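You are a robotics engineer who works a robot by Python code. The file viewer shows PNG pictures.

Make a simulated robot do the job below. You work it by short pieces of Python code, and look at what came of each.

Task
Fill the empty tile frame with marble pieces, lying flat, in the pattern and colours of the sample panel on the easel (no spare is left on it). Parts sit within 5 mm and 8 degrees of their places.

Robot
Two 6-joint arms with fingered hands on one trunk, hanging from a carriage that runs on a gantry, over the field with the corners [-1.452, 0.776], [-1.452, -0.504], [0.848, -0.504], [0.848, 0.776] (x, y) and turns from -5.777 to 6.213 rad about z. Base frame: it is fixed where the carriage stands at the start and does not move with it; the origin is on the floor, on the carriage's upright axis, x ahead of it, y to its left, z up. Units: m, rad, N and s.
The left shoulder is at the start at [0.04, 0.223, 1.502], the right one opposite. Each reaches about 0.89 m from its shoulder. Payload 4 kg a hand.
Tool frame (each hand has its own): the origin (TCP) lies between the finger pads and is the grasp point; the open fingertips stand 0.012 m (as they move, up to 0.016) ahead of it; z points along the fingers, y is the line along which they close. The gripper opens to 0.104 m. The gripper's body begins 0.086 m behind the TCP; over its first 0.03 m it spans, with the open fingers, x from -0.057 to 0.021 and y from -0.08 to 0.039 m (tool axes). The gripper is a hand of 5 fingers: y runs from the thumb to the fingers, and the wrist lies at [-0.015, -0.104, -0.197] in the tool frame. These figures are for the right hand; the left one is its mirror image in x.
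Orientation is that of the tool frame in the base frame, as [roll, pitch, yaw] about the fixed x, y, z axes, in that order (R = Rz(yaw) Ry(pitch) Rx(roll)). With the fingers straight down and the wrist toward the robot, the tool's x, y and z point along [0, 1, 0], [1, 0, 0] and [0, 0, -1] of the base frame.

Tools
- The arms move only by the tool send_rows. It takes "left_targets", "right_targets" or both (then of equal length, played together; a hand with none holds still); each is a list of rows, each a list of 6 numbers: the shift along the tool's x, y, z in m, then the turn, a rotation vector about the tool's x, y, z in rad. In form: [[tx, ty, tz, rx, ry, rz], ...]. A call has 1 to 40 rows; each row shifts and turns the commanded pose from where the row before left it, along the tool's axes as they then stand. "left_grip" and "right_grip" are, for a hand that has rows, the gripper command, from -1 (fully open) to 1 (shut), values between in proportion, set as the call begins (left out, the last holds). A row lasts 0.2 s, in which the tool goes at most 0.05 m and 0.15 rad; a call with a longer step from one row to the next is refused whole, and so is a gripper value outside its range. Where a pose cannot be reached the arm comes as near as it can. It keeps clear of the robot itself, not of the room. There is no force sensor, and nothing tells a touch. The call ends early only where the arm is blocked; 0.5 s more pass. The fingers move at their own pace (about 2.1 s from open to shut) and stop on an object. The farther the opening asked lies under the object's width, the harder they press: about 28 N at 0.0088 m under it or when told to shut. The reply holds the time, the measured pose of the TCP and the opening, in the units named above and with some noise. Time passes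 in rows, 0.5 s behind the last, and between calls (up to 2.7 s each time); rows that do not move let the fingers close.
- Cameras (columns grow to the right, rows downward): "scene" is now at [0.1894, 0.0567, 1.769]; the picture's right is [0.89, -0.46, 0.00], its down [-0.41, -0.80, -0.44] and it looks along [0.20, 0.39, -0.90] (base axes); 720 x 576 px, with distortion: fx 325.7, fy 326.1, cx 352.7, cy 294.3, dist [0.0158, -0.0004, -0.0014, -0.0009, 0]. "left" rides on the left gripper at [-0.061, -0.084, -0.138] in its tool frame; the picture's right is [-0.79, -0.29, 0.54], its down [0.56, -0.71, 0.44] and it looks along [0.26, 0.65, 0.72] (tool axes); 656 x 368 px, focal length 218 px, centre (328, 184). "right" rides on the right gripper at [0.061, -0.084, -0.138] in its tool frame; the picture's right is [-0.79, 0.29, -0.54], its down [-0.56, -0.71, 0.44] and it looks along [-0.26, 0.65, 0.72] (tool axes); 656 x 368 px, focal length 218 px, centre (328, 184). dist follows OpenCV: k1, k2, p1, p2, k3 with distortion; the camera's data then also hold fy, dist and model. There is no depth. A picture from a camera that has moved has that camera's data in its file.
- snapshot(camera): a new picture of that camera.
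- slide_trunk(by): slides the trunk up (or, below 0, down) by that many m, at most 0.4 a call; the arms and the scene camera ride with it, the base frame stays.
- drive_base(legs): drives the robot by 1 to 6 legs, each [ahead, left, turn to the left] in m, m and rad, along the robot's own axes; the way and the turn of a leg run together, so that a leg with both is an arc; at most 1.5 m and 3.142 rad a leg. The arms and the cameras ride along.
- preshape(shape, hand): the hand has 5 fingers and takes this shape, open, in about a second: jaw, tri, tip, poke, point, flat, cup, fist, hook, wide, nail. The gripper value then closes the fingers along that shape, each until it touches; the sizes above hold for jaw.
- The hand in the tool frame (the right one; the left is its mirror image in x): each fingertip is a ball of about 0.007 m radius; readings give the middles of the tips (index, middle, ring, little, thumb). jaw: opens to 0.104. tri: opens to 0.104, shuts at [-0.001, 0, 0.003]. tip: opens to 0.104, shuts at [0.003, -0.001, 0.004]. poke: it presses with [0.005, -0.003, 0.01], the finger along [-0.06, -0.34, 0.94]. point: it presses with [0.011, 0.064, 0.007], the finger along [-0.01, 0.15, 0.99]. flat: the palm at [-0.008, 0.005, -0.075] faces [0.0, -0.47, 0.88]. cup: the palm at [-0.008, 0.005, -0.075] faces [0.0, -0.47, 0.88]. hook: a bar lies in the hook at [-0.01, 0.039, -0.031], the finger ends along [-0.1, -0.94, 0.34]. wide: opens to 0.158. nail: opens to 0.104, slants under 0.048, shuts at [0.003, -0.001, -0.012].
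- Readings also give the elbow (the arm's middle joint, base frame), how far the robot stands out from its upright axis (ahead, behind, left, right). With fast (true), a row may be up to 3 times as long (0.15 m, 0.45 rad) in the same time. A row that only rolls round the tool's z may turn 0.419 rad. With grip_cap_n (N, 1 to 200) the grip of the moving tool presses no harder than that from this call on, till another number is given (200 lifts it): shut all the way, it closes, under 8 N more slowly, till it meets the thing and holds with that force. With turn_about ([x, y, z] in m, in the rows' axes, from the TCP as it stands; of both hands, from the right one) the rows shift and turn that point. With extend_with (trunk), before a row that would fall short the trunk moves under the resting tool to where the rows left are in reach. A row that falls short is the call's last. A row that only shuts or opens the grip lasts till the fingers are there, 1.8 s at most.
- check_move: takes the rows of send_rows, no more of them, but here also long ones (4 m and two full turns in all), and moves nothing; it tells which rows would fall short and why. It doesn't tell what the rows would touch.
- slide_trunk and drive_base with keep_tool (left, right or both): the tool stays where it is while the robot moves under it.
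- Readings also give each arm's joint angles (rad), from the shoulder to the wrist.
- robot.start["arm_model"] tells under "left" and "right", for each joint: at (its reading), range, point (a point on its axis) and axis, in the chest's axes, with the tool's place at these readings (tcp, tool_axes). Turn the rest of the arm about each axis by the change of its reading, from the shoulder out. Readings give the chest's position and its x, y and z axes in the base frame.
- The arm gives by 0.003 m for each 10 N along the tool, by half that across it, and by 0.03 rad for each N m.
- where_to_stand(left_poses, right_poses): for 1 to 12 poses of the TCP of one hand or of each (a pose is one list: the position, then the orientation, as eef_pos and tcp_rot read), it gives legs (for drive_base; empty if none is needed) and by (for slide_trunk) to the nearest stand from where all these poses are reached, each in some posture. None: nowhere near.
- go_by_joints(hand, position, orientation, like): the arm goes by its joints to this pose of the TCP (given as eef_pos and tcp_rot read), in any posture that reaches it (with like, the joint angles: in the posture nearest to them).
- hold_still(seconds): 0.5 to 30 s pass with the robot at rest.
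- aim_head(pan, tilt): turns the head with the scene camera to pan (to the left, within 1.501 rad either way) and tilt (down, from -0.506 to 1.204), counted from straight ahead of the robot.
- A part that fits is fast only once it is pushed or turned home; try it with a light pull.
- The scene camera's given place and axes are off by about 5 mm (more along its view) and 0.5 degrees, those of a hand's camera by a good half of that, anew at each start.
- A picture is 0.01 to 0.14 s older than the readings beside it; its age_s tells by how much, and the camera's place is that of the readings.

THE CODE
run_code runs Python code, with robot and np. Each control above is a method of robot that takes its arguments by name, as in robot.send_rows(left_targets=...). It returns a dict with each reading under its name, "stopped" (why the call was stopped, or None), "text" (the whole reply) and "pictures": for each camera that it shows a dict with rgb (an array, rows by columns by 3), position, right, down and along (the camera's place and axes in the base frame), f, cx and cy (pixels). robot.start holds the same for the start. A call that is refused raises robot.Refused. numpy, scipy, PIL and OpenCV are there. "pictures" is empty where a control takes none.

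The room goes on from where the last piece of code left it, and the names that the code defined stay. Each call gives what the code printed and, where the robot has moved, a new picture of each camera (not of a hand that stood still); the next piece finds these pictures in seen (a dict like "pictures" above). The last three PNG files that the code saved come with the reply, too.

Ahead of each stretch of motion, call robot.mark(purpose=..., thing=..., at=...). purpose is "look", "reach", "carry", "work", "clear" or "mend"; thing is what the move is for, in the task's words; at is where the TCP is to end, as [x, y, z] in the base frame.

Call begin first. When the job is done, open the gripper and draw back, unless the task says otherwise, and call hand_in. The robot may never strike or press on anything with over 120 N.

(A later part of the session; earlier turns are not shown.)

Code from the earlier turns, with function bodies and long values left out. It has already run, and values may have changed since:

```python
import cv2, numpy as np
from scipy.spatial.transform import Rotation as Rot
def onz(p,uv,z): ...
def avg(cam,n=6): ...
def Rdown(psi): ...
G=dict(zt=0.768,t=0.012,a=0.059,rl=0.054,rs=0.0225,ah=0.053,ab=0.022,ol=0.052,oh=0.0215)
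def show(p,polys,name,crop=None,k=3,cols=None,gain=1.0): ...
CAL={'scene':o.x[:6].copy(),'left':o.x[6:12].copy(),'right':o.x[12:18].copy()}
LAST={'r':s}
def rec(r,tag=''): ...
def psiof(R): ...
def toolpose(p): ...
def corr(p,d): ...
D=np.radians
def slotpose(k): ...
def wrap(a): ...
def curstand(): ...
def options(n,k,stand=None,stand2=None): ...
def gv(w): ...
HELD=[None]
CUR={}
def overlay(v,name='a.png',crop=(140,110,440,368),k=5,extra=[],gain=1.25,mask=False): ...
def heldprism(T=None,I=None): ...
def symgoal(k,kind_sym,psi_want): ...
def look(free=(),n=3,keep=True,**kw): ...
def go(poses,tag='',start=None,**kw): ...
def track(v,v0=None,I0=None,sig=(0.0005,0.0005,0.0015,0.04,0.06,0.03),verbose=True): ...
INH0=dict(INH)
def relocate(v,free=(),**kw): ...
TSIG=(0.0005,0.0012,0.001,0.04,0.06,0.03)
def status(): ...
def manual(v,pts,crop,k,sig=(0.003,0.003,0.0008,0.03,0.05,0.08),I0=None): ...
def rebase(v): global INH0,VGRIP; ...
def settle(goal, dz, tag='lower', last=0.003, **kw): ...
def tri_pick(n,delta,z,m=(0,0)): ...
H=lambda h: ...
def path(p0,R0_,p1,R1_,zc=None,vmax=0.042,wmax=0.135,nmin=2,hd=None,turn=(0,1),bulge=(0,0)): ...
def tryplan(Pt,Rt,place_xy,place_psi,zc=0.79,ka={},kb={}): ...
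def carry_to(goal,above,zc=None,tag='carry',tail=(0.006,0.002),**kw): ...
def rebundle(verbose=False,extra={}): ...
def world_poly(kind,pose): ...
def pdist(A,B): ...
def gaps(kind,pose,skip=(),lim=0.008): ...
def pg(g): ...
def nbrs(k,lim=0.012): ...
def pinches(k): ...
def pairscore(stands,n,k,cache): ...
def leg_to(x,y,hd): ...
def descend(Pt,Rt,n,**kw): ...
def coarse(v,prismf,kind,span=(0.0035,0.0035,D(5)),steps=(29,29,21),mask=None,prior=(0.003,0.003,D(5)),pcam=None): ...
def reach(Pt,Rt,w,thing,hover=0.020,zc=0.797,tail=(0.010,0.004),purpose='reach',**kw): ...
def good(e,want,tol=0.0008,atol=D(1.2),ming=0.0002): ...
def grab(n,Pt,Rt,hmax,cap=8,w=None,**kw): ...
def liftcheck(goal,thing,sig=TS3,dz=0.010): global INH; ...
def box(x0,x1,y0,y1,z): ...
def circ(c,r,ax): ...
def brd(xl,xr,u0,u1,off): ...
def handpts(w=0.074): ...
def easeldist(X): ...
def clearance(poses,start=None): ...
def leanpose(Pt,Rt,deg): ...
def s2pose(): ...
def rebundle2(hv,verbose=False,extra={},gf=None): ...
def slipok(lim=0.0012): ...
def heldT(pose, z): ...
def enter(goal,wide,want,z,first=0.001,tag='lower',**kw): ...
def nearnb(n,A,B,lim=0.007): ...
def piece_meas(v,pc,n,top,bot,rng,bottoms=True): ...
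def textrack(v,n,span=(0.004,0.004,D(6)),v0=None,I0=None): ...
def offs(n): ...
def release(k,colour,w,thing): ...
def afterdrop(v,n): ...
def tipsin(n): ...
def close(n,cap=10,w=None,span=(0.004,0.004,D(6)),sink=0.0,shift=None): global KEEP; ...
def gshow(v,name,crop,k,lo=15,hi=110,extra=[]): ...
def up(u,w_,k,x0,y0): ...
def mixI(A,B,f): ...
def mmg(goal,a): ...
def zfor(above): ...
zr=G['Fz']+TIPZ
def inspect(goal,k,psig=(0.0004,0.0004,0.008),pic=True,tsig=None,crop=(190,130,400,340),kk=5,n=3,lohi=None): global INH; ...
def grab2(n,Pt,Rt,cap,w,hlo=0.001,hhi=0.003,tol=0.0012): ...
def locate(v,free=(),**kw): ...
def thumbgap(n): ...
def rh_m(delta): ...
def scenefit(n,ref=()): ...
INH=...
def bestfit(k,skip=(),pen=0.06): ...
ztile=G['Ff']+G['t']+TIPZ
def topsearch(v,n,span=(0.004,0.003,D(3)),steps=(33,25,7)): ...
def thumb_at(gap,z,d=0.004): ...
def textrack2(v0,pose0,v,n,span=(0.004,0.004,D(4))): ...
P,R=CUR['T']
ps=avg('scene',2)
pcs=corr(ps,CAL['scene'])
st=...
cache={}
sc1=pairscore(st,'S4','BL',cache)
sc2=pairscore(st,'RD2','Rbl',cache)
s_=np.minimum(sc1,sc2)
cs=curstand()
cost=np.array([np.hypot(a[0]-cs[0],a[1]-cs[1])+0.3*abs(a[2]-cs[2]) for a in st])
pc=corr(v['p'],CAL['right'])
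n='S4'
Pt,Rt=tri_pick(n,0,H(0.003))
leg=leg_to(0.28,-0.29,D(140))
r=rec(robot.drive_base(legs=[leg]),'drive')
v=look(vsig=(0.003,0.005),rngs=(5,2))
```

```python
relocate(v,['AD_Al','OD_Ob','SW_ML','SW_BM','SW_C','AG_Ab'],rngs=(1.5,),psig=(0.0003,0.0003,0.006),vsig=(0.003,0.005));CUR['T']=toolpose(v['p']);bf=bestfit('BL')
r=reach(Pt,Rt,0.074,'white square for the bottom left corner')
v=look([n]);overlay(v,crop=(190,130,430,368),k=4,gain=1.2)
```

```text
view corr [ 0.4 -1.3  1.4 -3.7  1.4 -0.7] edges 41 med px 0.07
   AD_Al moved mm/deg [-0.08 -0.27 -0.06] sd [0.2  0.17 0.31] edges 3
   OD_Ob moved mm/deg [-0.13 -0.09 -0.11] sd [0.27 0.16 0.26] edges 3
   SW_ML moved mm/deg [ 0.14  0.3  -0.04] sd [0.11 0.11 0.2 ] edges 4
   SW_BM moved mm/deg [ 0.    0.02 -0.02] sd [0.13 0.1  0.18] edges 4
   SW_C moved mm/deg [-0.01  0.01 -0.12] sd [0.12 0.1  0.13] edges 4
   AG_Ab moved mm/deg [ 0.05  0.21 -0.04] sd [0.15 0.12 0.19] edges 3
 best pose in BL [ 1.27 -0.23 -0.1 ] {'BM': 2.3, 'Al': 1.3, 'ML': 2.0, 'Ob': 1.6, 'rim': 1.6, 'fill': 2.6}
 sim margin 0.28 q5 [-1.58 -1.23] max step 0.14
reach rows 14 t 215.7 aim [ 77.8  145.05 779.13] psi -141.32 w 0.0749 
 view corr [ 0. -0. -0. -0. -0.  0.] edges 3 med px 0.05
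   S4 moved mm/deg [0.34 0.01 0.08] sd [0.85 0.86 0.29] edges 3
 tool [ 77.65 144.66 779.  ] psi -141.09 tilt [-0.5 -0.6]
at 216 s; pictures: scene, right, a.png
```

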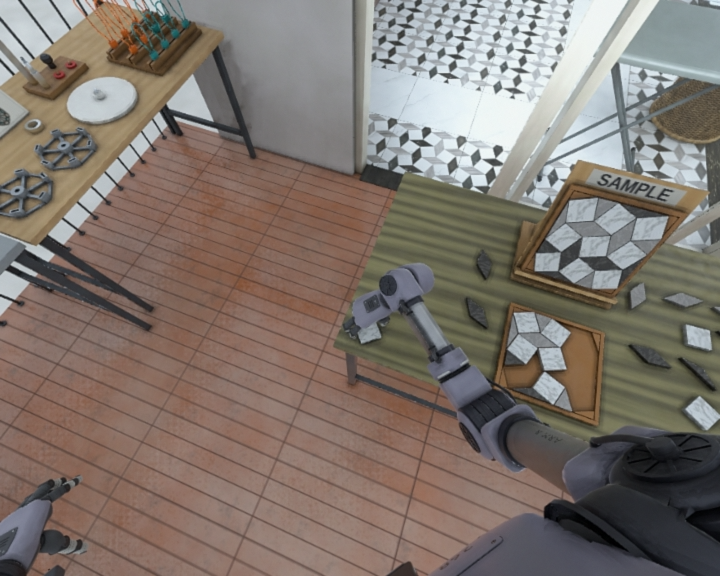

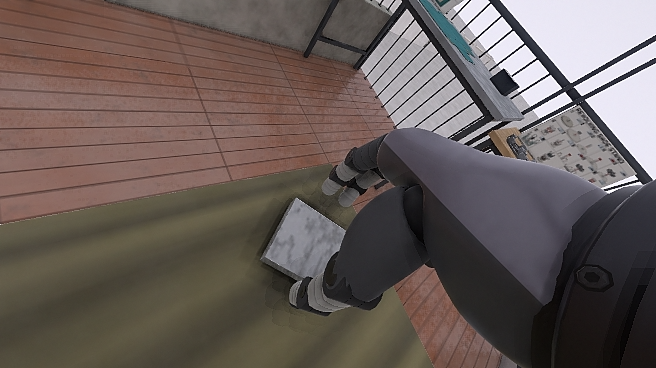

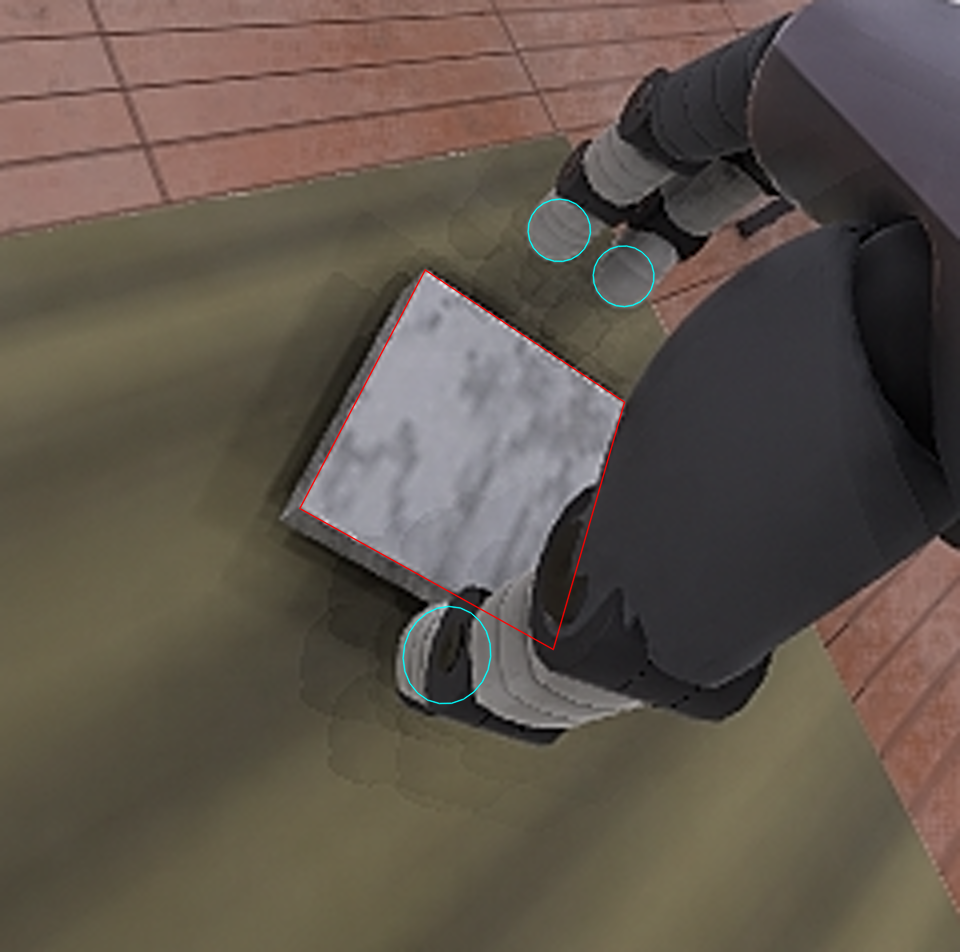

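```python
def slipok(lim=0.0012):
    d_=INH['p']-INH0['p']
    return np.linalg.norm(d_)<lim and INH['p'][2]<0.0034 and (d_[2]<0.0004 or INH['p'][2]<0.0025) and np.linalg.norm(Rot.from_matrix(INH['R']@INH0['R'].T).as_rotvec())<D(2.5)
Pt,Rt=tri_pick(n,0,H(0.0026))
v=grab2(n,Pt,Rt,10,None,hlo=0.0015,hhi=0.0031,tol=0.003)
if HELD[0]:
    overlay(v,'b.png',crop=(240,170,380,310),k=7,gain=1.2,extra=heldprism())
    if INH['p'][2]<0.0033:
        g0=symgoal('BL',[0,90,180,270],D(202.5));goal=mmg(g0,bf)
        v=liftcheck(goal,'white square for the bottom left corner',sig=TSIG)
        if slipok():
            r=carry_to(goal,0.0168)
            v,e=inspect(goal,'BL',psig=(0.0002,0.0002,0.004))
```

```text
down rows 3 t 217.0 aim [ 78.14 145.07 758.73] psi -141.24 w 0.0749 
 view corr [ 0.2 -0.2 -0.8  0.4  0.3  0.1] edges 3 med px 0.08
   S4 moved mm/deg [-0.05 -0.02 -0.02] sd [0.28 0.28 0.2 ] edges 3
 tool [ 78.36 144.3  758.87] psi -141.50 tilt [-0.7 -0.1]
 off aim [ 0.22 -0.77  0.14] tips over table 2.7
 tips [[44.3, 10.6, 11.2], [44.8, -8.6, 10.5], [-44.3, 1.7, 11.8]]
close 218.9 0.0513 [[0.0082, 0.032, 0.0033], [-0.0099, 0.0313, 0.003], [0.0001, -0.0353, 0.0029]]
 no landmarks
 tool [ 77.67 144.31 758.74] psi -141.56 tilt [0.5 0.1]
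  coarse S4 [0.57 0.86 0.  ] score 10.4 5
 view corr [ 0.3 -0.2 -0.6  0.4  0.5  0.1] edges 3 med px 0.07
   S4 moved mm/deg [-0.29 -0.08  0.16] sd [0.66 0.66 0.28] edges 3
 in hand [-1.09 -1.79  3.02] yaw 89.54
 pushed by [0.28 0.78 0.16] tips [[33.9, 9.0, 11.7], [33.0, -9.1, 12.0], [-33.5, 1.5, 12.1]]
lift rows 2 t 219.8 aim [ 77.77 144.34 769.47] psi -141.57 w 0.0513 
[[0.0082, 0.032, 0.0033], [-0.0099, 0.0313, 0.003], [0.0001, -0.0353, 0.0029]]
 no landmarks
 tool [ 77.17 144.39 767.94] psi -141.55 tilt [0.5 2.2]
 slip [-0.   -0.01  0.08  0.07 -0.62  0.01] sd [0.07 0.1  0.17 0.15 0.17 0.05] rms 0.18 n 2899 px shift [-0.11  0.08]
 sim margin 0.17 q5 [-1.53 -0.53] max step 0.33
carry rows 15 t 223.4 aim [484.16 162.24 784.08] psi -158.06 w 0.051 
 view corr [ 0.6  0.1  0.4  0.7 -1.6 -0.5] edges 24 med px 0.14
   SW_BM moved mm/deg [0.28 0.14 0.12] sd [0.1  0.09 0.14] edges 4
   AD_Al moved mm/deg [0. 0. 0.] sd [0.2  0.2  0.23] edges 0
   SW_ML moved mm/deg [0.01 0.08 0.02] sd [0.1  0.12 0.19] edges 3
   OD_Ob moved mm/deg [-0.08 -0.14 -0.02] sd [0.18 0.11 0.18] edges 3
 tool [486.32 163.27 785.62] psi -157.93 tilt [  6.  -19.9]
 slip [ 0.24 -0.31  0.03  0.21 -0.8   0.15] sd [0.12 0.17 0.29 0.26 0.32 0.1 ] rms 0.24 n 2899 px shift [-0.47  0.23]
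 held piece off goal mm/deg [ 2.54  0.89 -0.01] above floor 18.4 tilt deg [-0.24  0.32]
 gaps {'BM': 0.5, 'Al': 1.4, 'ML': 2.3, 'Ob': 1.5, 'rim': 2.5, 'fill': 5.3} tips over rim 15.7
at 223 s; pictures: scene, right, b.png, a.png
```

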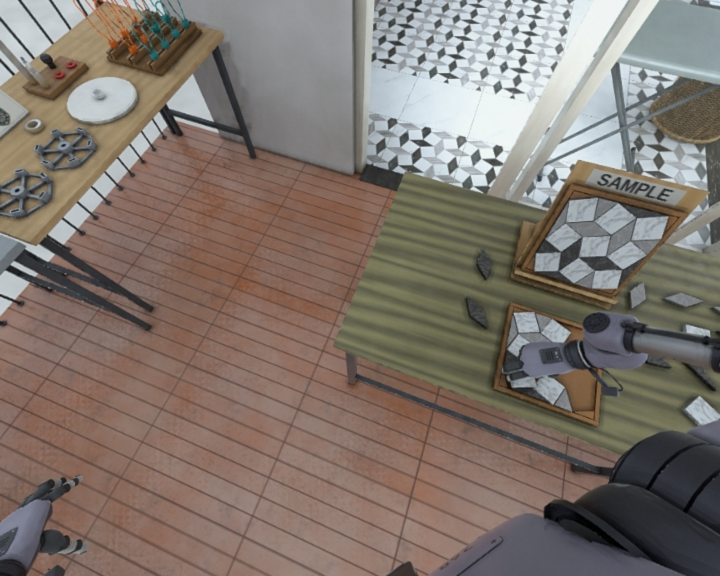

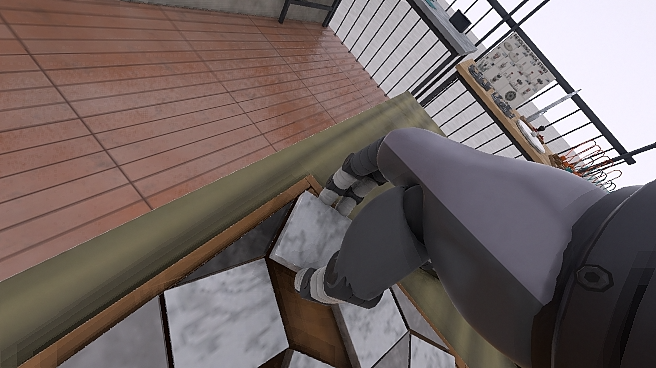

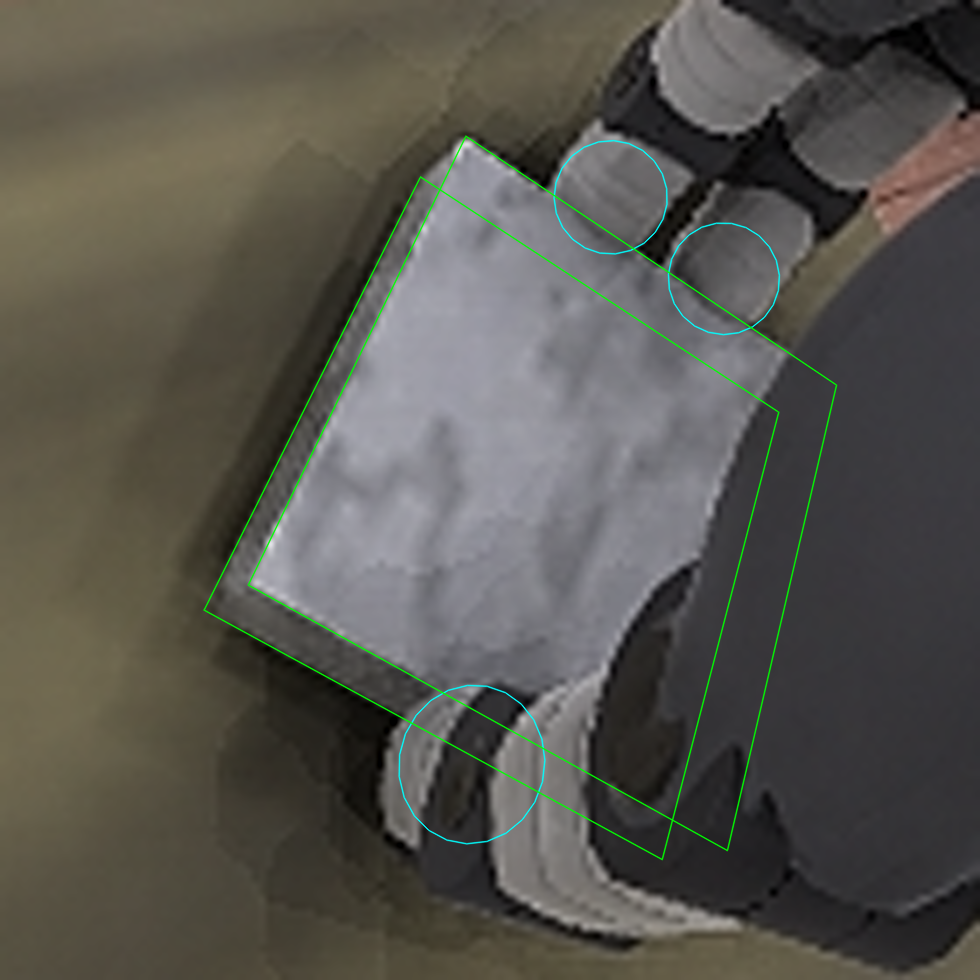

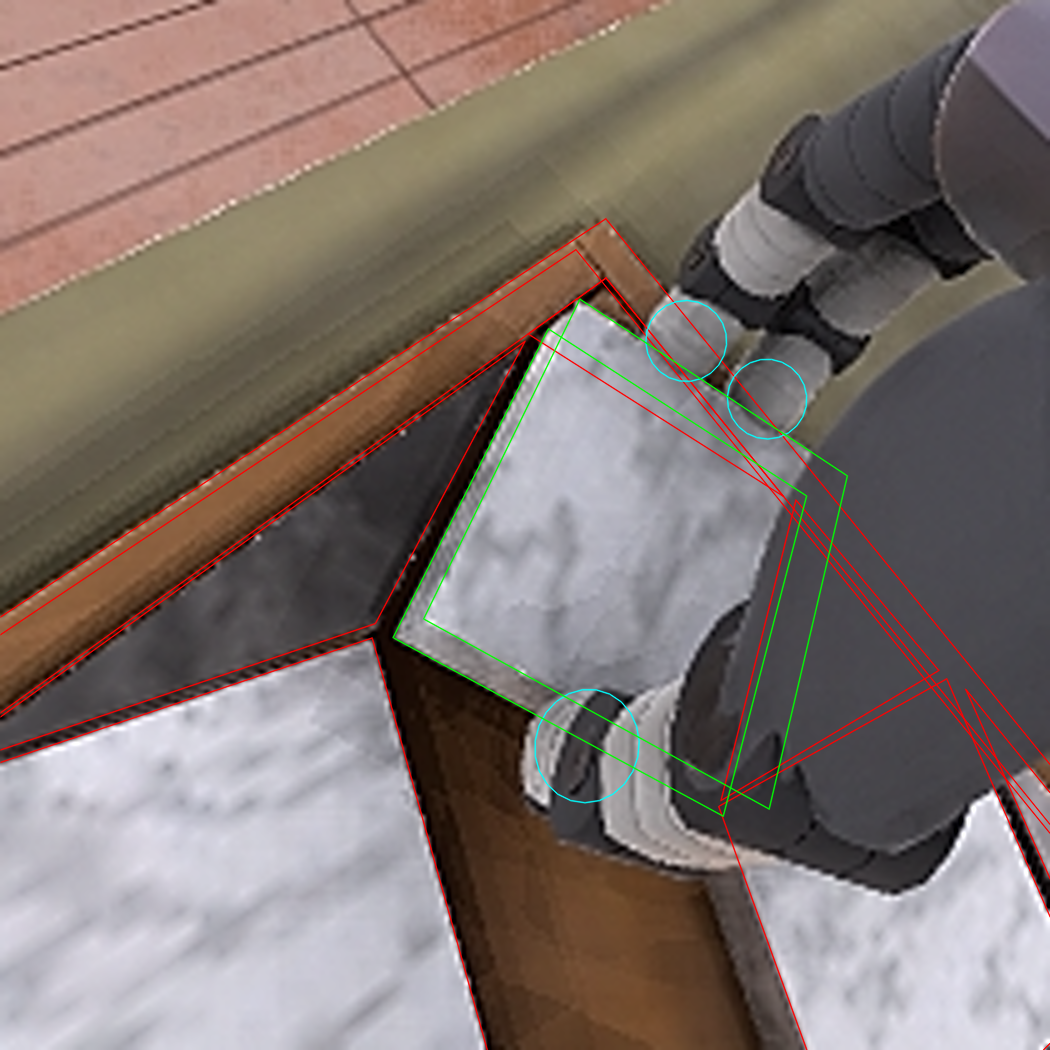

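```python
r=enter(goal,(0.4,0.15),(-1.0,-0.45),zr+0.0009,first=0.003)
v,e=inspect(goal,'BL',psig=(0.0002,0.0002,0.004))
```

```text
lower rows 3 t 224.5 aim [482.78 161.92 770.77] psi -157.92 w 0.051 
 view corr [-0.  -0.3 -1.6  0.9 -0.1  0.1] edges 21 med px 0.09
   SW_BM moved mm/deg [-0.21  0.17 -0.1 ] sd [0.1  0.09 0.14] edges 3
   AD_Al moved mm/deg [0. 0. 0.] sd [0.2  0.2  0.23] edges 0
   SW_ML moved mm/deg [-0.13  0.08  0.  ] sd [0.1  0.12 0.19] edges 3
   OD_Ob moved mm/deg [-0.06 -0.03 -0.01] sd [0.19 0.11 0.17] edges 2
 tool [481.04 162.28 770.63] psi -157.92 tilt [  0.  -14.6]
 slip [ 0.23 -0.5  -0.05  0.06 -1.94  0.19] sd [0.11 0.17 0.28 0.27 0.32 0.1 ] rms 0.25 n 2805 px shift [-0.6   0.48]
 held piece off goal mm/deg [-2.59  0.01 -0.04] above floor 3.5 tilt deg [ 0.66 -0.98]
 gaps {'BM': 4.8, 'Al': 0.3, 'ML': 2.3, 'Ob': 2.7, 'rim': 0.5, 'fill': 0.2} tips over rim 0.8
at 224 s; pictures: scene, right, a.png
```

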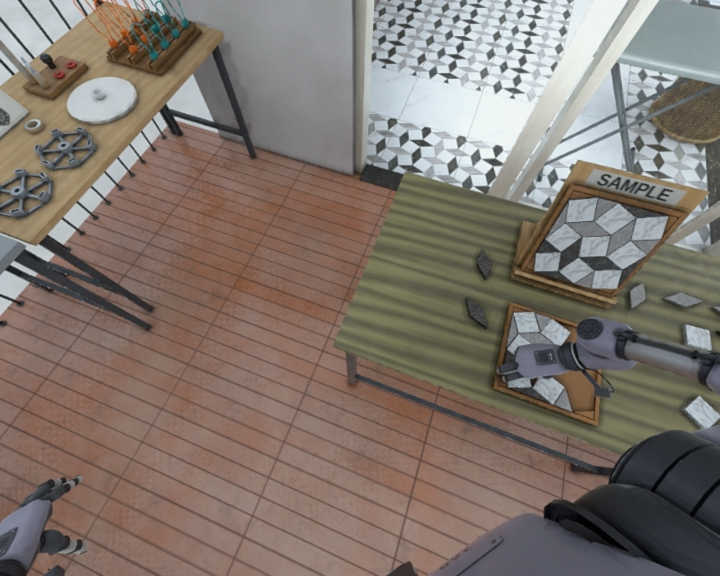

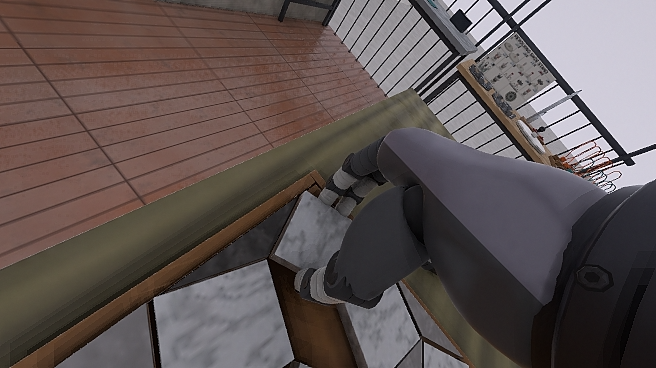

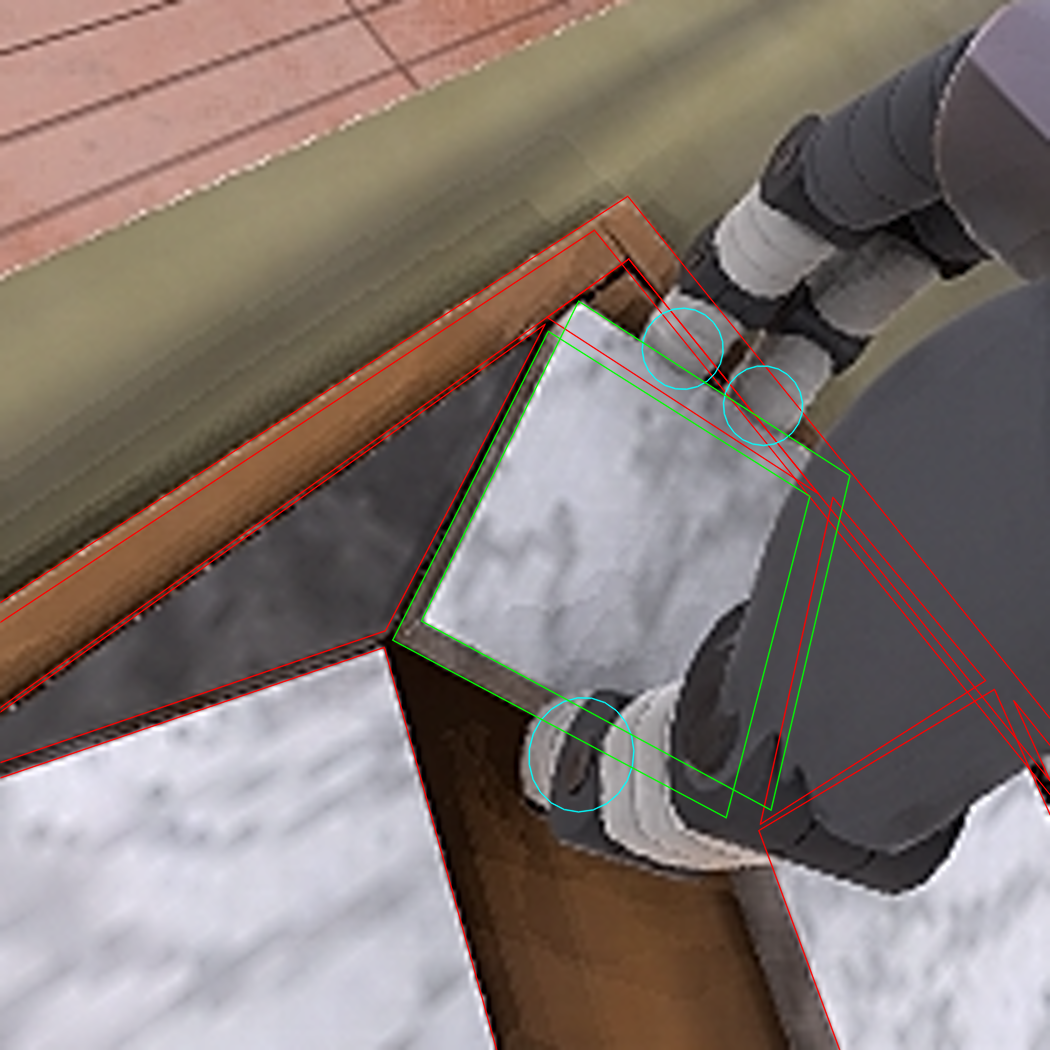

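```python
v=release('BL','W',0.064,'white square, bottom left corner');overlay(v,crop=(190,130,430,368),k=4,gain=1.4);bestfit('Rbl');print(options('RD2','Rbl'))
```

```text
open 226.0 0.067 [[0.0092, 0.0395, 0.0042], [-0.0097, 0.0414, 0.0042], [-0.0005, -0.0409, 0.0031]]
 view corr [-0.2 -0.4 -1.5 -0.1  0.3 -0.7] edges 22 med px 0.11
 tool [481.15 162.68 770.32] psi -158.03 tilt [  0.6 -12.8]
  veining SW_BL [1.23 0.75 0.16] rms 0.42 n 1833
  by veining [-0.09  0.53  0.02]
 view corr [ 0.1 -0.3 -1.7  0.6 -0.4  0.3] edges 24 med px 0.08
   SW_BL moved mm/deg [-0.27  0.09  0.03] sd [0.14 0.13 0.24] edges 3
   SW_BM moved mm/deg [-0.05  0.01  0.  ] sd [0.11 0.1  0.17] edges 3
   AD_Al moved mm/deg [0. 0. 0.] sd [0.4  0.4  0.46] edges 0
   SW_ML moved mm/deg [-0.06  0.03 -0.02] sd [0.12 0.15 0.28] edges 3
   OD_Ob moved mm/deg [-0.07 -0.04  0.14] sd [0.29 0.11 0.22] edges 3
   SW_C [ 0.34 -0.22  0.06]
   AG_Ab [ 1.35 -1.26 -0.08]
   SW_BM [ 0.88 -1.06 -0.44]
   AG_At [ 0.93 -1.27 -0.27]
   AD_Al [ 1.25 -0.67  1.14]
   SW_TM [ 0.53 -1.76 -0.89]
   SW_ML [ 0.09 -0.94 -0.05]
   OD_Ob [ 0.56 -0.48 -0.08]
   OG_Ol [-1.54 -0.65  0.08]
   SW_TL [-0.89  0.66  0.12]
   RG_Rtl [-3.68 -0.58 -0.42]
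   SW_BL [-0.35  0.62  0.05]
 gaps {'BM': 4.0, 'Al': -0.1, 'ML': 1.1, 'Ob': 3.1, 'rim': 1.4, 'fill': 1.4}
 best pose in Rbl [ 0.45 -0.72  0.09] {'C': 2.1, 'BM': 2.2, 'Al': 3.0, 'ML': 2.2, 'Ob': 3.7, 'Rtl': 5.2, 'BL': 2.3}
[(46.0, 67.5, 180.0, 24.0, -23.0, 0.44, 0.11, -1.57, -1.8), (46.0, 112.5, 180.0, 69.0, 22.0, 0.54, 0.51, -1.1, -1.48), (46.0, 292.5, 180.0, 249.0, 202.0, 0.3, 0.38, -1.71, -0.81), (134.0, 292.5, 0.0, 69.0, 202.0, 0.54, 0.38, -1.1, -0.81), (226.0, 67.5, 0.0, 204.0, -23.0, 0.81, 0.11, -1.2, -1.8), (226.0, 112.5, 0.0, 249.0, 22.0, 0.3, 0.51, -1.71, -1.48)]
at 226 s; pictures: scene, right, a.png
```

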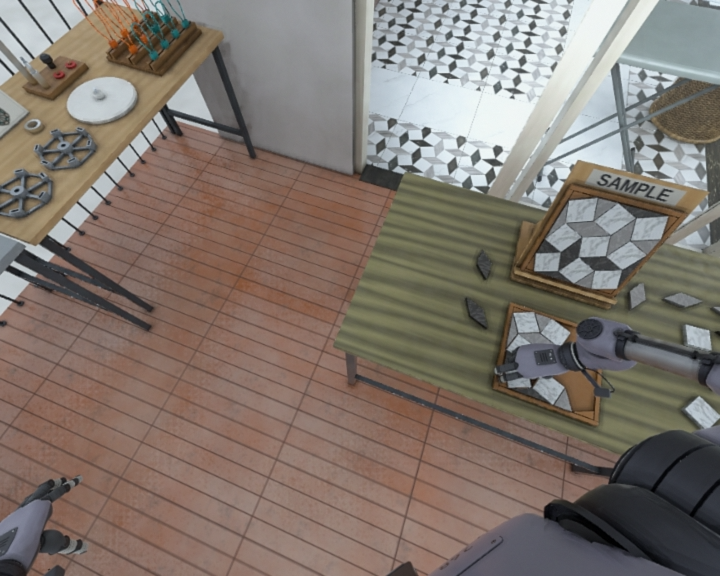

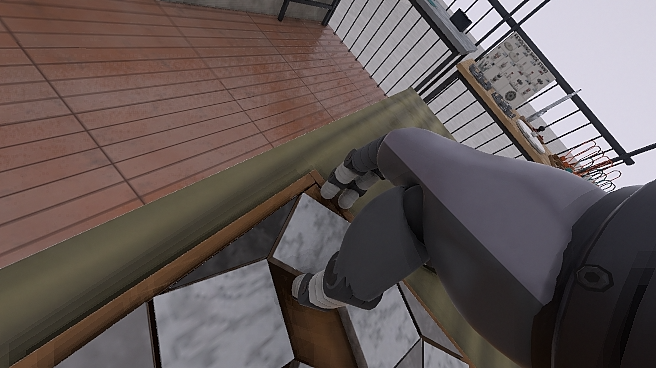

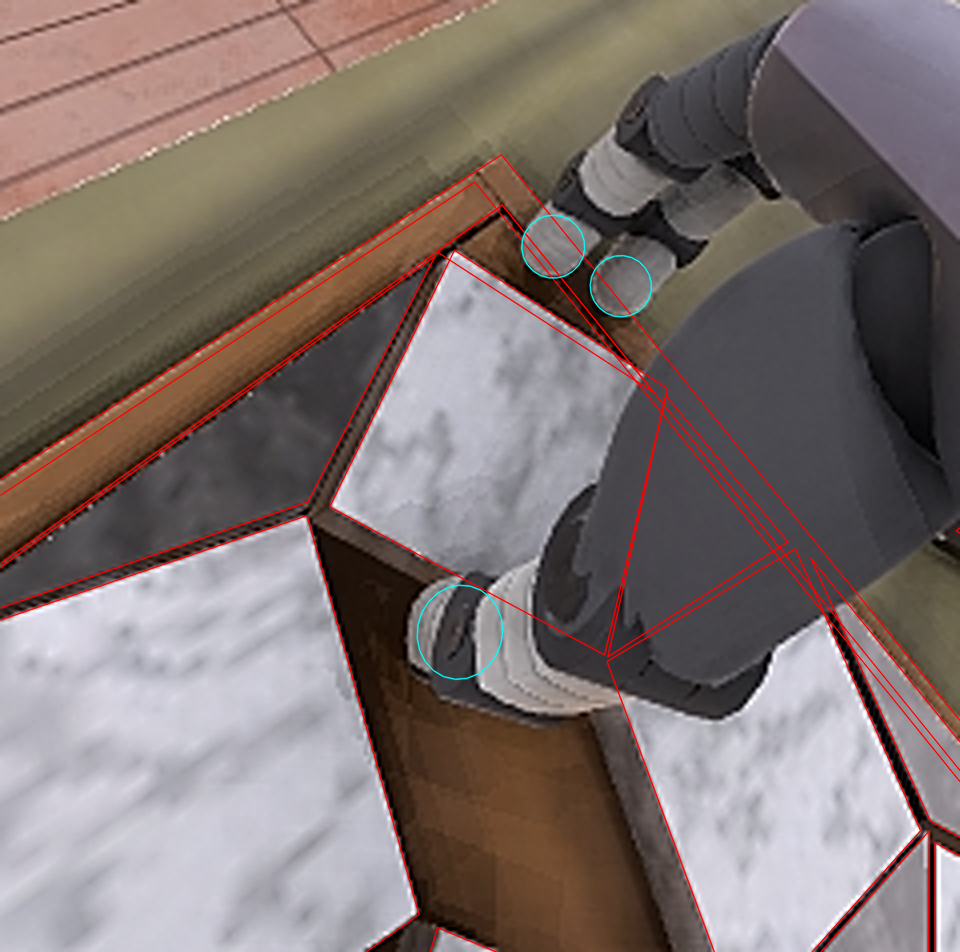

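```python
n='RD2';dl=112.5;HR=0.0024;Pt,Rt=tri_pick(n,dl,H(HR),rh_m(dl));print(Pt,np.degrees(psiof(Rt)))
Q=tryplan(Pt,Rt,slotpose('Rbl'),D(202.5));P,R=CUR['T'];print(clearance(path(P,R,Pt+[0,0,0.03],Rt,zc=0.795)+[(Pt,Rt)]))
r=reach(Pt,Rt,0.056,'dark rhombus',hover=0.018,zc=0.792)
v=look([n]);overlay(v,crop=(190,130,430,368),k=4,gain=1.8)
```

```text
[0.3547 0.3046 0.7585] -111.17105784787191
 rows 11 11 margin 0.17 0.26 err 0.0000 q5 [-1.75 -0.55] step 0.27 pick q [ 0.28  0.61  0.    0.86  1.09 -1.71 -2.35]
[207 207 182 157 135 118 113 101  97  84]
 sim margin 0.21 q5 [-1.76 -0.58] max step 0.25
reach rows 11 t 228.7 aim [354.69 304.55 776.53] psi -111.17 w 0.0549 
 view corr [-0.1  0.7 -0.4  0.7  0.4  1.3] edges 36 med px 0.22
   RD2 moved mm/deg [-0.05 -0.   -0.29] sd [0.31 0.38 0.53] edges 3
 tool [352.73 304.02 775.81] psi -111.14 tilt [ 1.8 -4.4]
at 229 s; pictures: scene, right, a.png
```

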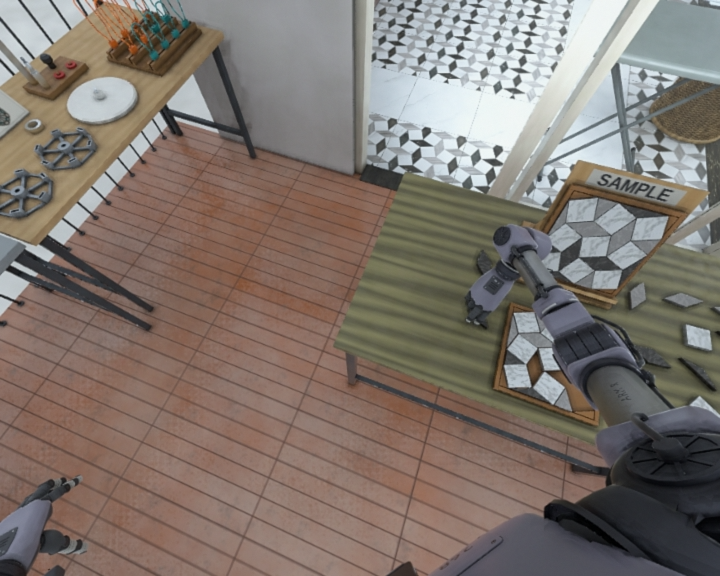

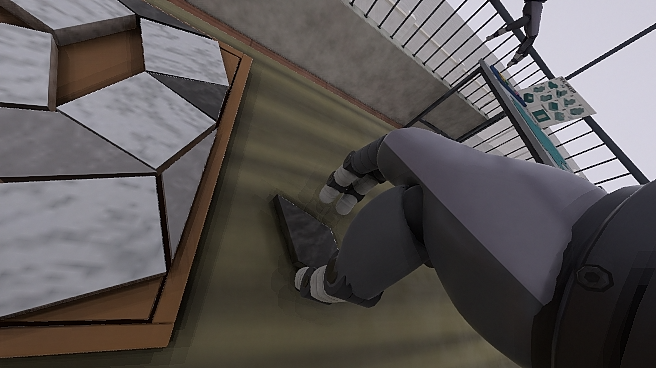

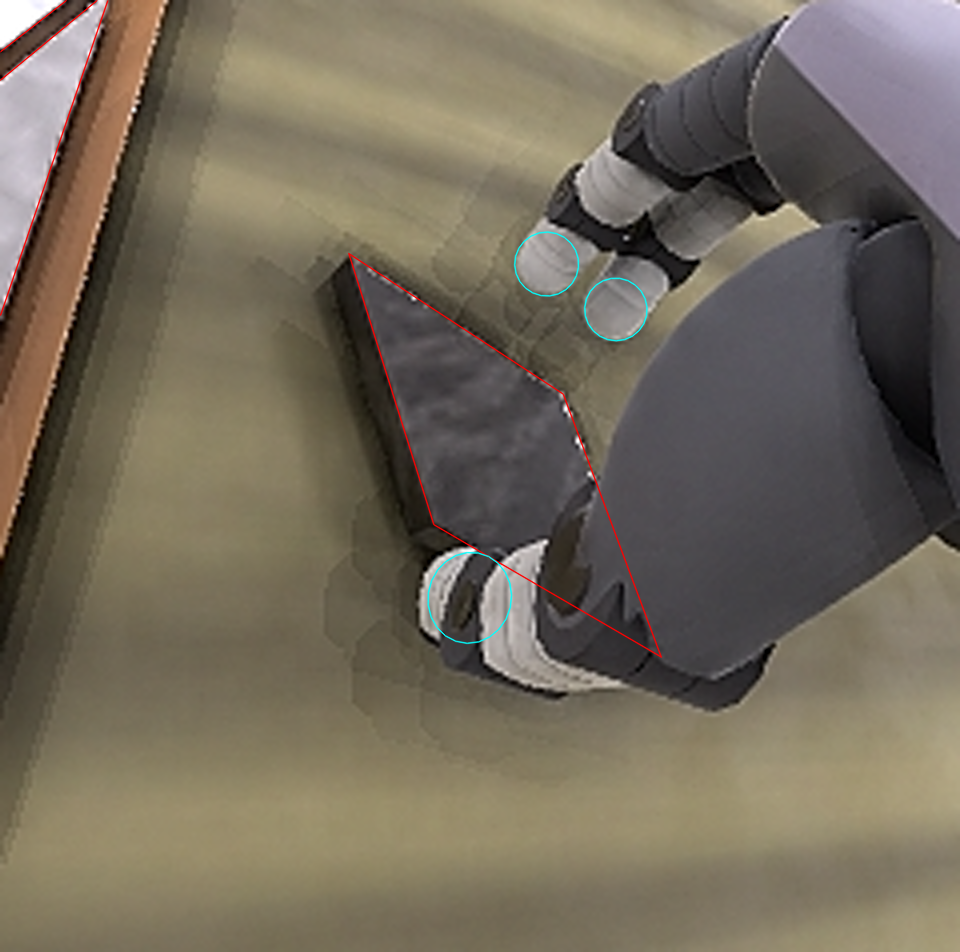

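```python
Pt,Rt=tri_pick(n,dl,H(HR),rh_m(dl))
v=grab2(n,Pt,Rt,10,0.029,hlo=0.0016,hhi=0.0029,tol=0.0013)
if HELD[0] and INH['p'][2]<0.0031:
    bf=bestfit('Rbl');g0=symgoal('Rbl',[0,180],D(202.5));goal=mmg(g0,(0.45,0.3,0.1))
    v=liftcheck(goal,'dark rhombus, bottom left',sig=TSIG,dz=0.008);print(slipok())
overlay(v,crop=(220,160,380,320),k=7,gain=2.2,extra=heldprism())
```

```text
down rows 3 t 229.6 aim [354.63 304.53 758.53] psi -111.46 w 0.0549 
 view corr [ 0.7  0.3 -0.4  0.8  0.5  2.1] edges 28 med px 0.20
   RD2 moved mm/deg [0.   0.   0.05] sd [0.22 0.29 0.26] edges 1
 tool [355.68 305.36 758.4 ] psi -111.23 tilt [-2.1  2.8]
 off aim [ 1.05  0.83 -0.13] tips over table 2.3
 tips [[-26.6, 25.6, 9.4], [-8.9, 33.5, 9.5], [8.7, -35.7, 11.3]]
close 231.1 0.0344 [[0.008, 0.0236, 0.004], [-0.0105, 0.0249, 0.0048], [-0.0003, -0.0266, 0.0034]]
 view corr [ 0.8  0.4 -0.1  1.7  0.1  1.6] edges 29 med px 0.25
 tool [355.57 304.99 758.27] psi -111.17 tilt [-1.5  3. ]
  coarse RD2 [0.   1.14 0.6 ] score 7.6 5
 view corr [ 0.7  0.3 -0.2  0.9  0.5  1.9] edges 29 med px 0.22
   RD2 moved mm/deg [ 0.22  0.08 -0.09] sd [0.3  0.45 0.58] edges 2
 in hand [-5.93 -0.67  1.92] yaw -157.81
 pushed by [0.22 1.22 0.51] tips [[-22.1, 17.2, 9.8], [-5.4, 25.4, 9.1], [4.6, -26.1, 10.6]]
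 best pose in Rbl [ 0.45 -0.72  0.09] {'C': 2.1, 'BM': 2.2, 'Al': 3.0, 'ML': 2.2, 'Ob': 3.7, 'Rtl': 5.2, 'BL': 2.3}
lift rows 2 t 232.0 aim [355.63 305.17 766.36] psi -111.22 w 0.0341 
[[0.008, 0.0236, 0.004], [-0.0097, 0.0237, 0.0036], [-0.0003, -0.0266, 0.0034]]
 view corr [ 0.1  0.6  0.3  0.2 -0.1  1. ] edges 31 med px 0.21
 tool [356.25 304.98 765.62] psi -111.17 tilt [0.5 3.7]
 slip [-0.16  0.17  0.54 -0.59  0.66 -0.18] sd [0.14 0.22 0.36 0.63 0.49 0.24] rms 0.19 n 1433 px shift [-0.04  0.08]
True
at 232 s; pictures: scene, right, a.png
```

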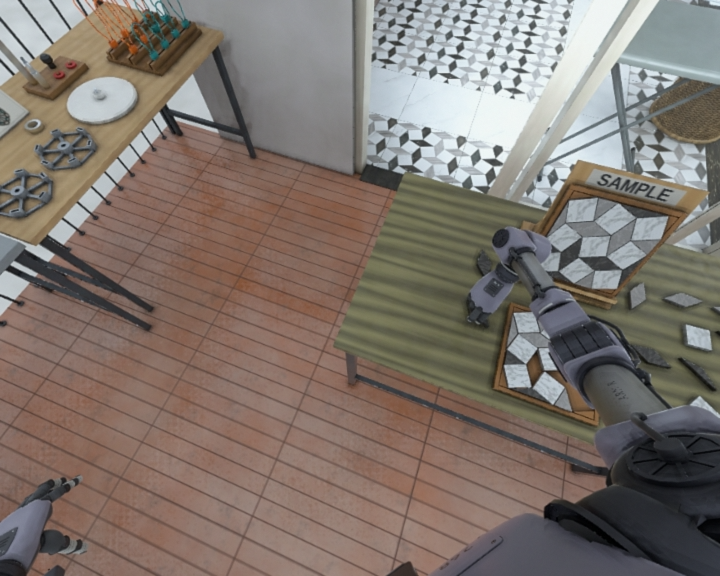

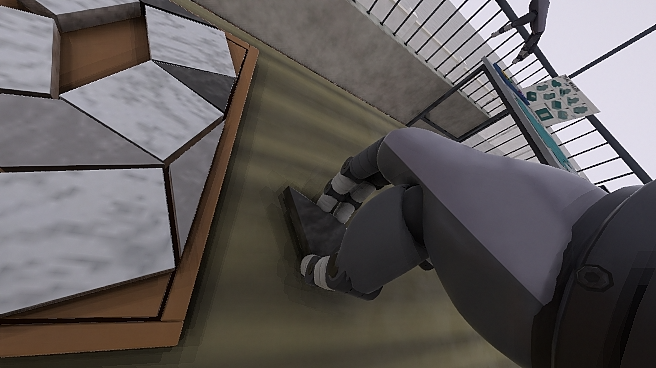

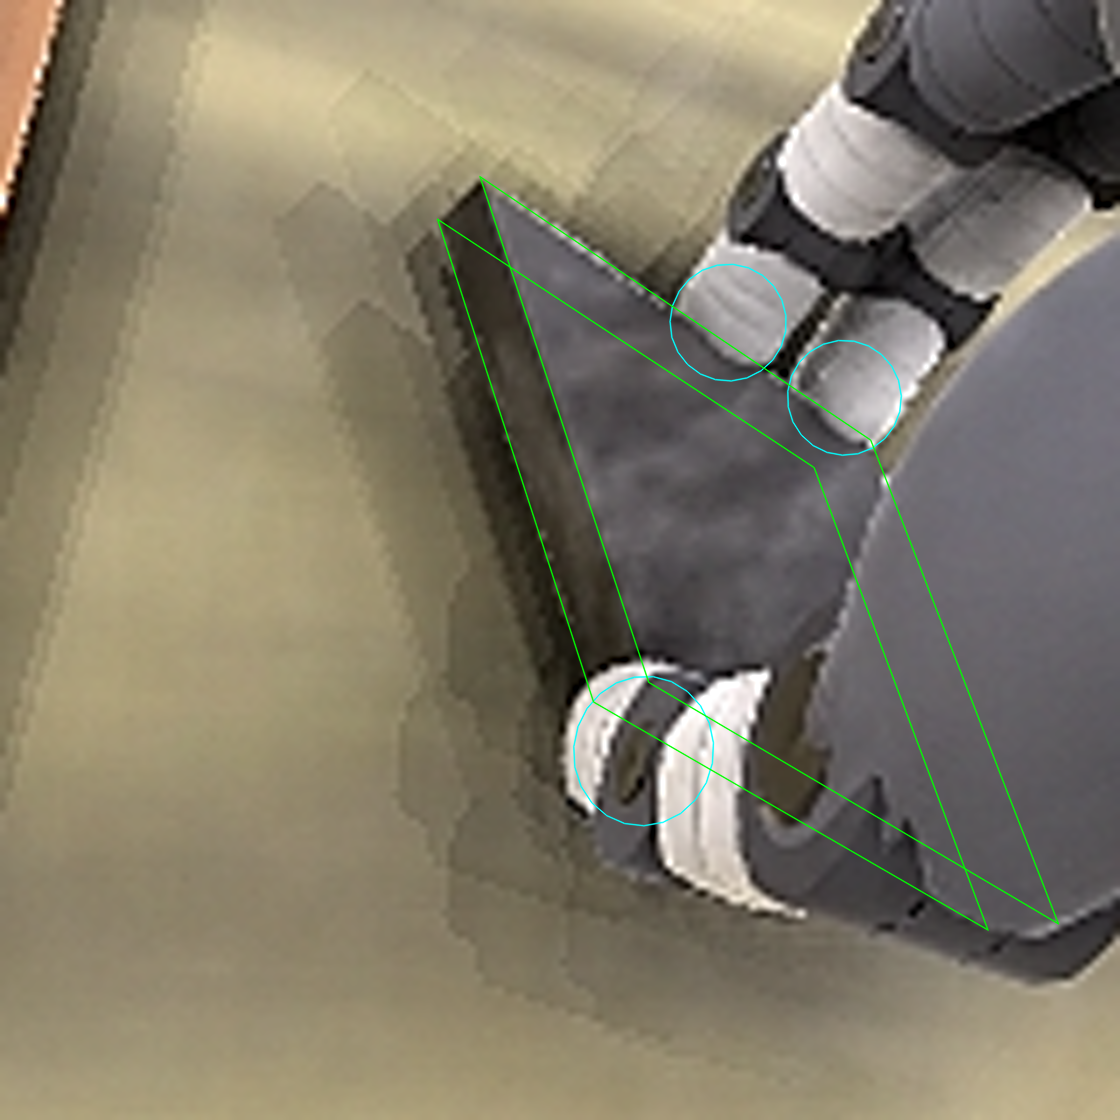

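```python
r=rec(robot.hold_still(seconds=1.0),'hold');v=look(n=6);INH=track(v,sig=(0.0004,0.0004,0.0006,0.02,0.03,0.03));print(r['right_grip_width'])
if slipok():
    r=carry_to(goal,0.0168)
    v,e=inspect(goal,'Rbl',psig=(0.0002,0.0002,0.004),tsig=(0.0004,0.0004,0.0006,0.02,0.03,0.03),crop=(190,130,400,340),n=6);bestfit('Rbl');print(LAST['r']['right_grip_width'])
```

```text
view corr [ 0.1  0.7  0.3  0.2 -0.1  1. ] edges 31 med px 0.23
 tool [356.19 304.93 765.54] psi -111.19 tilt [0.3 3.4]
 slip [-0.08  0.04  0.34 -0.54  0.57 -0.19] sd [0.11 0.17 0.28 0.5  0.43 0.21] rms 0.18 n 1433 px shift [-0.05  0.1 ]
0.0341
 sim margin 0.21 q5 [-1.75 -0.68] max step 0.26
carry rows 11 t 235.5 aim [525.47 197.78 783.15] psi -157.91 w 0.034 
 view corr [-0.7 -0.3 -0.3  0.6  1.2 -0.9] edges 33 med px 0.07
   SW_C moved mm/deg [-0.07  0.17  0.04] sd [0.19 0.12 0.18] edges 2
   SW_BM moved mm/deg [ 0.04 -0.09  0.01] sd [0.09 0.08 0.15] edges 4
   AD_Al moved mm/deg [0. 0. 0.] sd [0.2  0.2  0.23] edges 0
   SW_ML moved mm/deg [0. 0. 0.] sd [0.2  0.2  0.23] edges 0
   OD_Ob moved mm/deg [-0.04  0.05 -0.03] sd [0.19 0.12 0.18] edges 3
   RG_Rtl moved mm/deg [ 0.04 -0.02  0.19] sd [0.15 0.11 0.18] edges 3
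   SW_BL moved mm/deg [ 0.03 -0.06 -0.02] sd [0.15 0.13 0.22] edges 2
 tool [525.22 196.38 783.71] psi -158.05 tilt [ 5.  12.4]
 slip [ 0.02 -0.19  0.4  -0.04  1.03  0.37] sd [0.15 0.22 0.37 0.8  0.75 0.4 ] rms 0.37 n 1433 px shift [-0.15  0.17]
 held piece off goal mm/deg [ 0.01 -1.41 -0.71] above floor 17.3 tilt deg [-0.54  0.47]
 gaps {'C': 1.7, 'BM': 2.7, 'Al': 3.0, 'ML': 2.5, 'Ob': 3.3, 'Rtl': 5.8, 'BL': 1.6} tips over rim 13.8
 best pose in Rbl [ 0.46 -0.77  0.11] {'C': 2.2, 'BM': 2.3, 'Al': 3.0, 'ML': 2.2, 'Ob': 3.6, 'Rtl': 5.2, 'BL': 2.3}
0.034
at 236 s; pictures: scene, right, a.png
```

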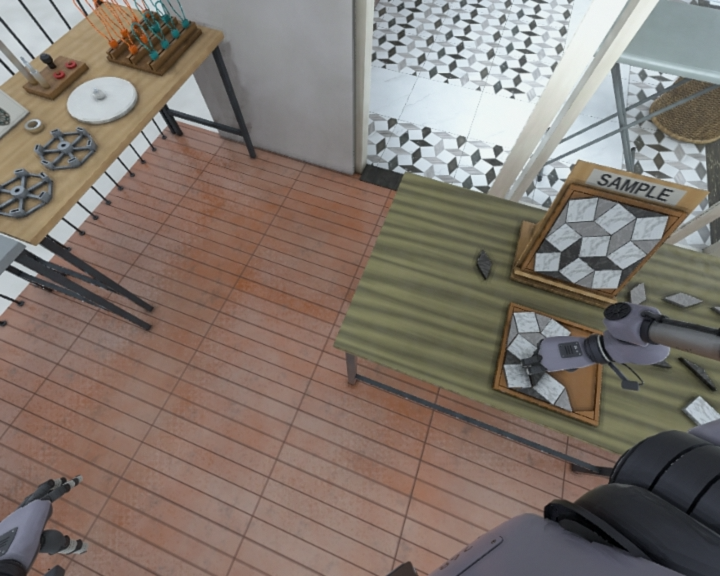

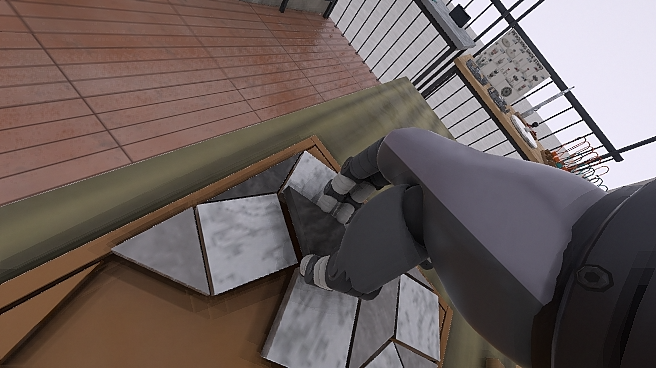

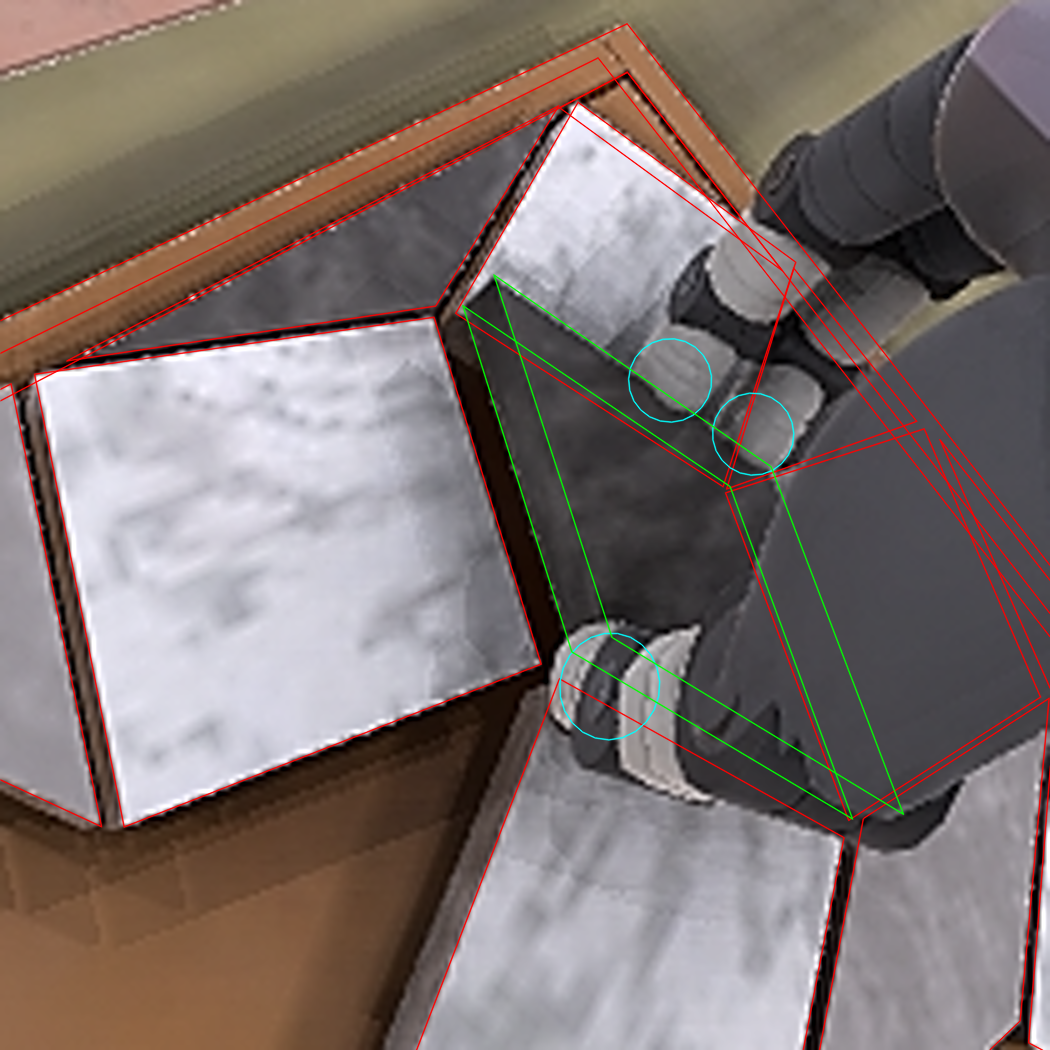

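```python
TSD=(0.0004,0.0004,0.0006,0.02,0.03,0.03)
r=go([heldT(mmg(goal,(0,-0.3,-0.15)),ztile+0.004),heldT(mmg(goal,(0,-0.3,-0.15)),ztile+0.0008)],'lower')
v,e=inspect(goal,'Rbl',psig=(0.0002,0.0002,0.004),tsig=TSD,crop=(220,160,380,310),kk=7,n=6);print(LAST['r']['right_grip_width'],'tips over tiles %.1f'%((CUR['T'][0][2]-ztile)*1000))
```

```text
lower rows 2 t 236.2 aim [525.27 197.5  776.65] psi -157.48 w 0.034 
 view corr [ 0.1  0.6  0.5  2.  -0.1  0.3] edges 33 med px 0.08
   SW_C moved mm/deg [ 0.01 -0.03 -0.02] sd [0.19 0.12 0.18] edges 2
   SW_BM moved mm/deg [ 0.04  0.   -0.  ] sd [0.09 0.08 0.14] edges 4
   AD_Al moved mm/deg [0. 0. 0.] sd [0.2  0.2  0.23] edges 0
   SW_ML moved mm/deg [0. 0. 0.] sd [0.2  0.2  0.23] edges 0
   OD_Ob moved mm/deg [-0.03  0.05 -0.02] sd [0.19 0.11 0.18] edges 3
   RG_Rtl moved mm/deg [-0.01 -0.04  0.11] sd [0.15 0.11 0.17] edges 3
   SW_BL moved mm/deg [ 0.11 -0.07 -0.03] sd [0.15 0.13 0.21] edges 2
 tool [524.08 198.92 777.34] psi -157.50 tilt [ 5.  13.5]
 slip [-0.01 -0.17  0.42 -0.22  1.    0.38] sd [0.15 0.21 0.36 0.77 0.72 0.36] rms 0.35 n 1433 px shift [-0.12  0.18]
 held piece off goal mm/deg [-1.21  1.14 -0.17] above floor 10.9 tilt deg [-0.39  0.44]
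 gaps {'C': 2.3, 'BM': 4.5, 'Al': 2.1, 'ML': 0.3, 'Ob': 5.9, 'Rtl': 2.7, 'BL': 1.8} tips over rim 7.5
0.034 tips over tiles 1.5
at 236 s; pictures: scene, right, a.png
```

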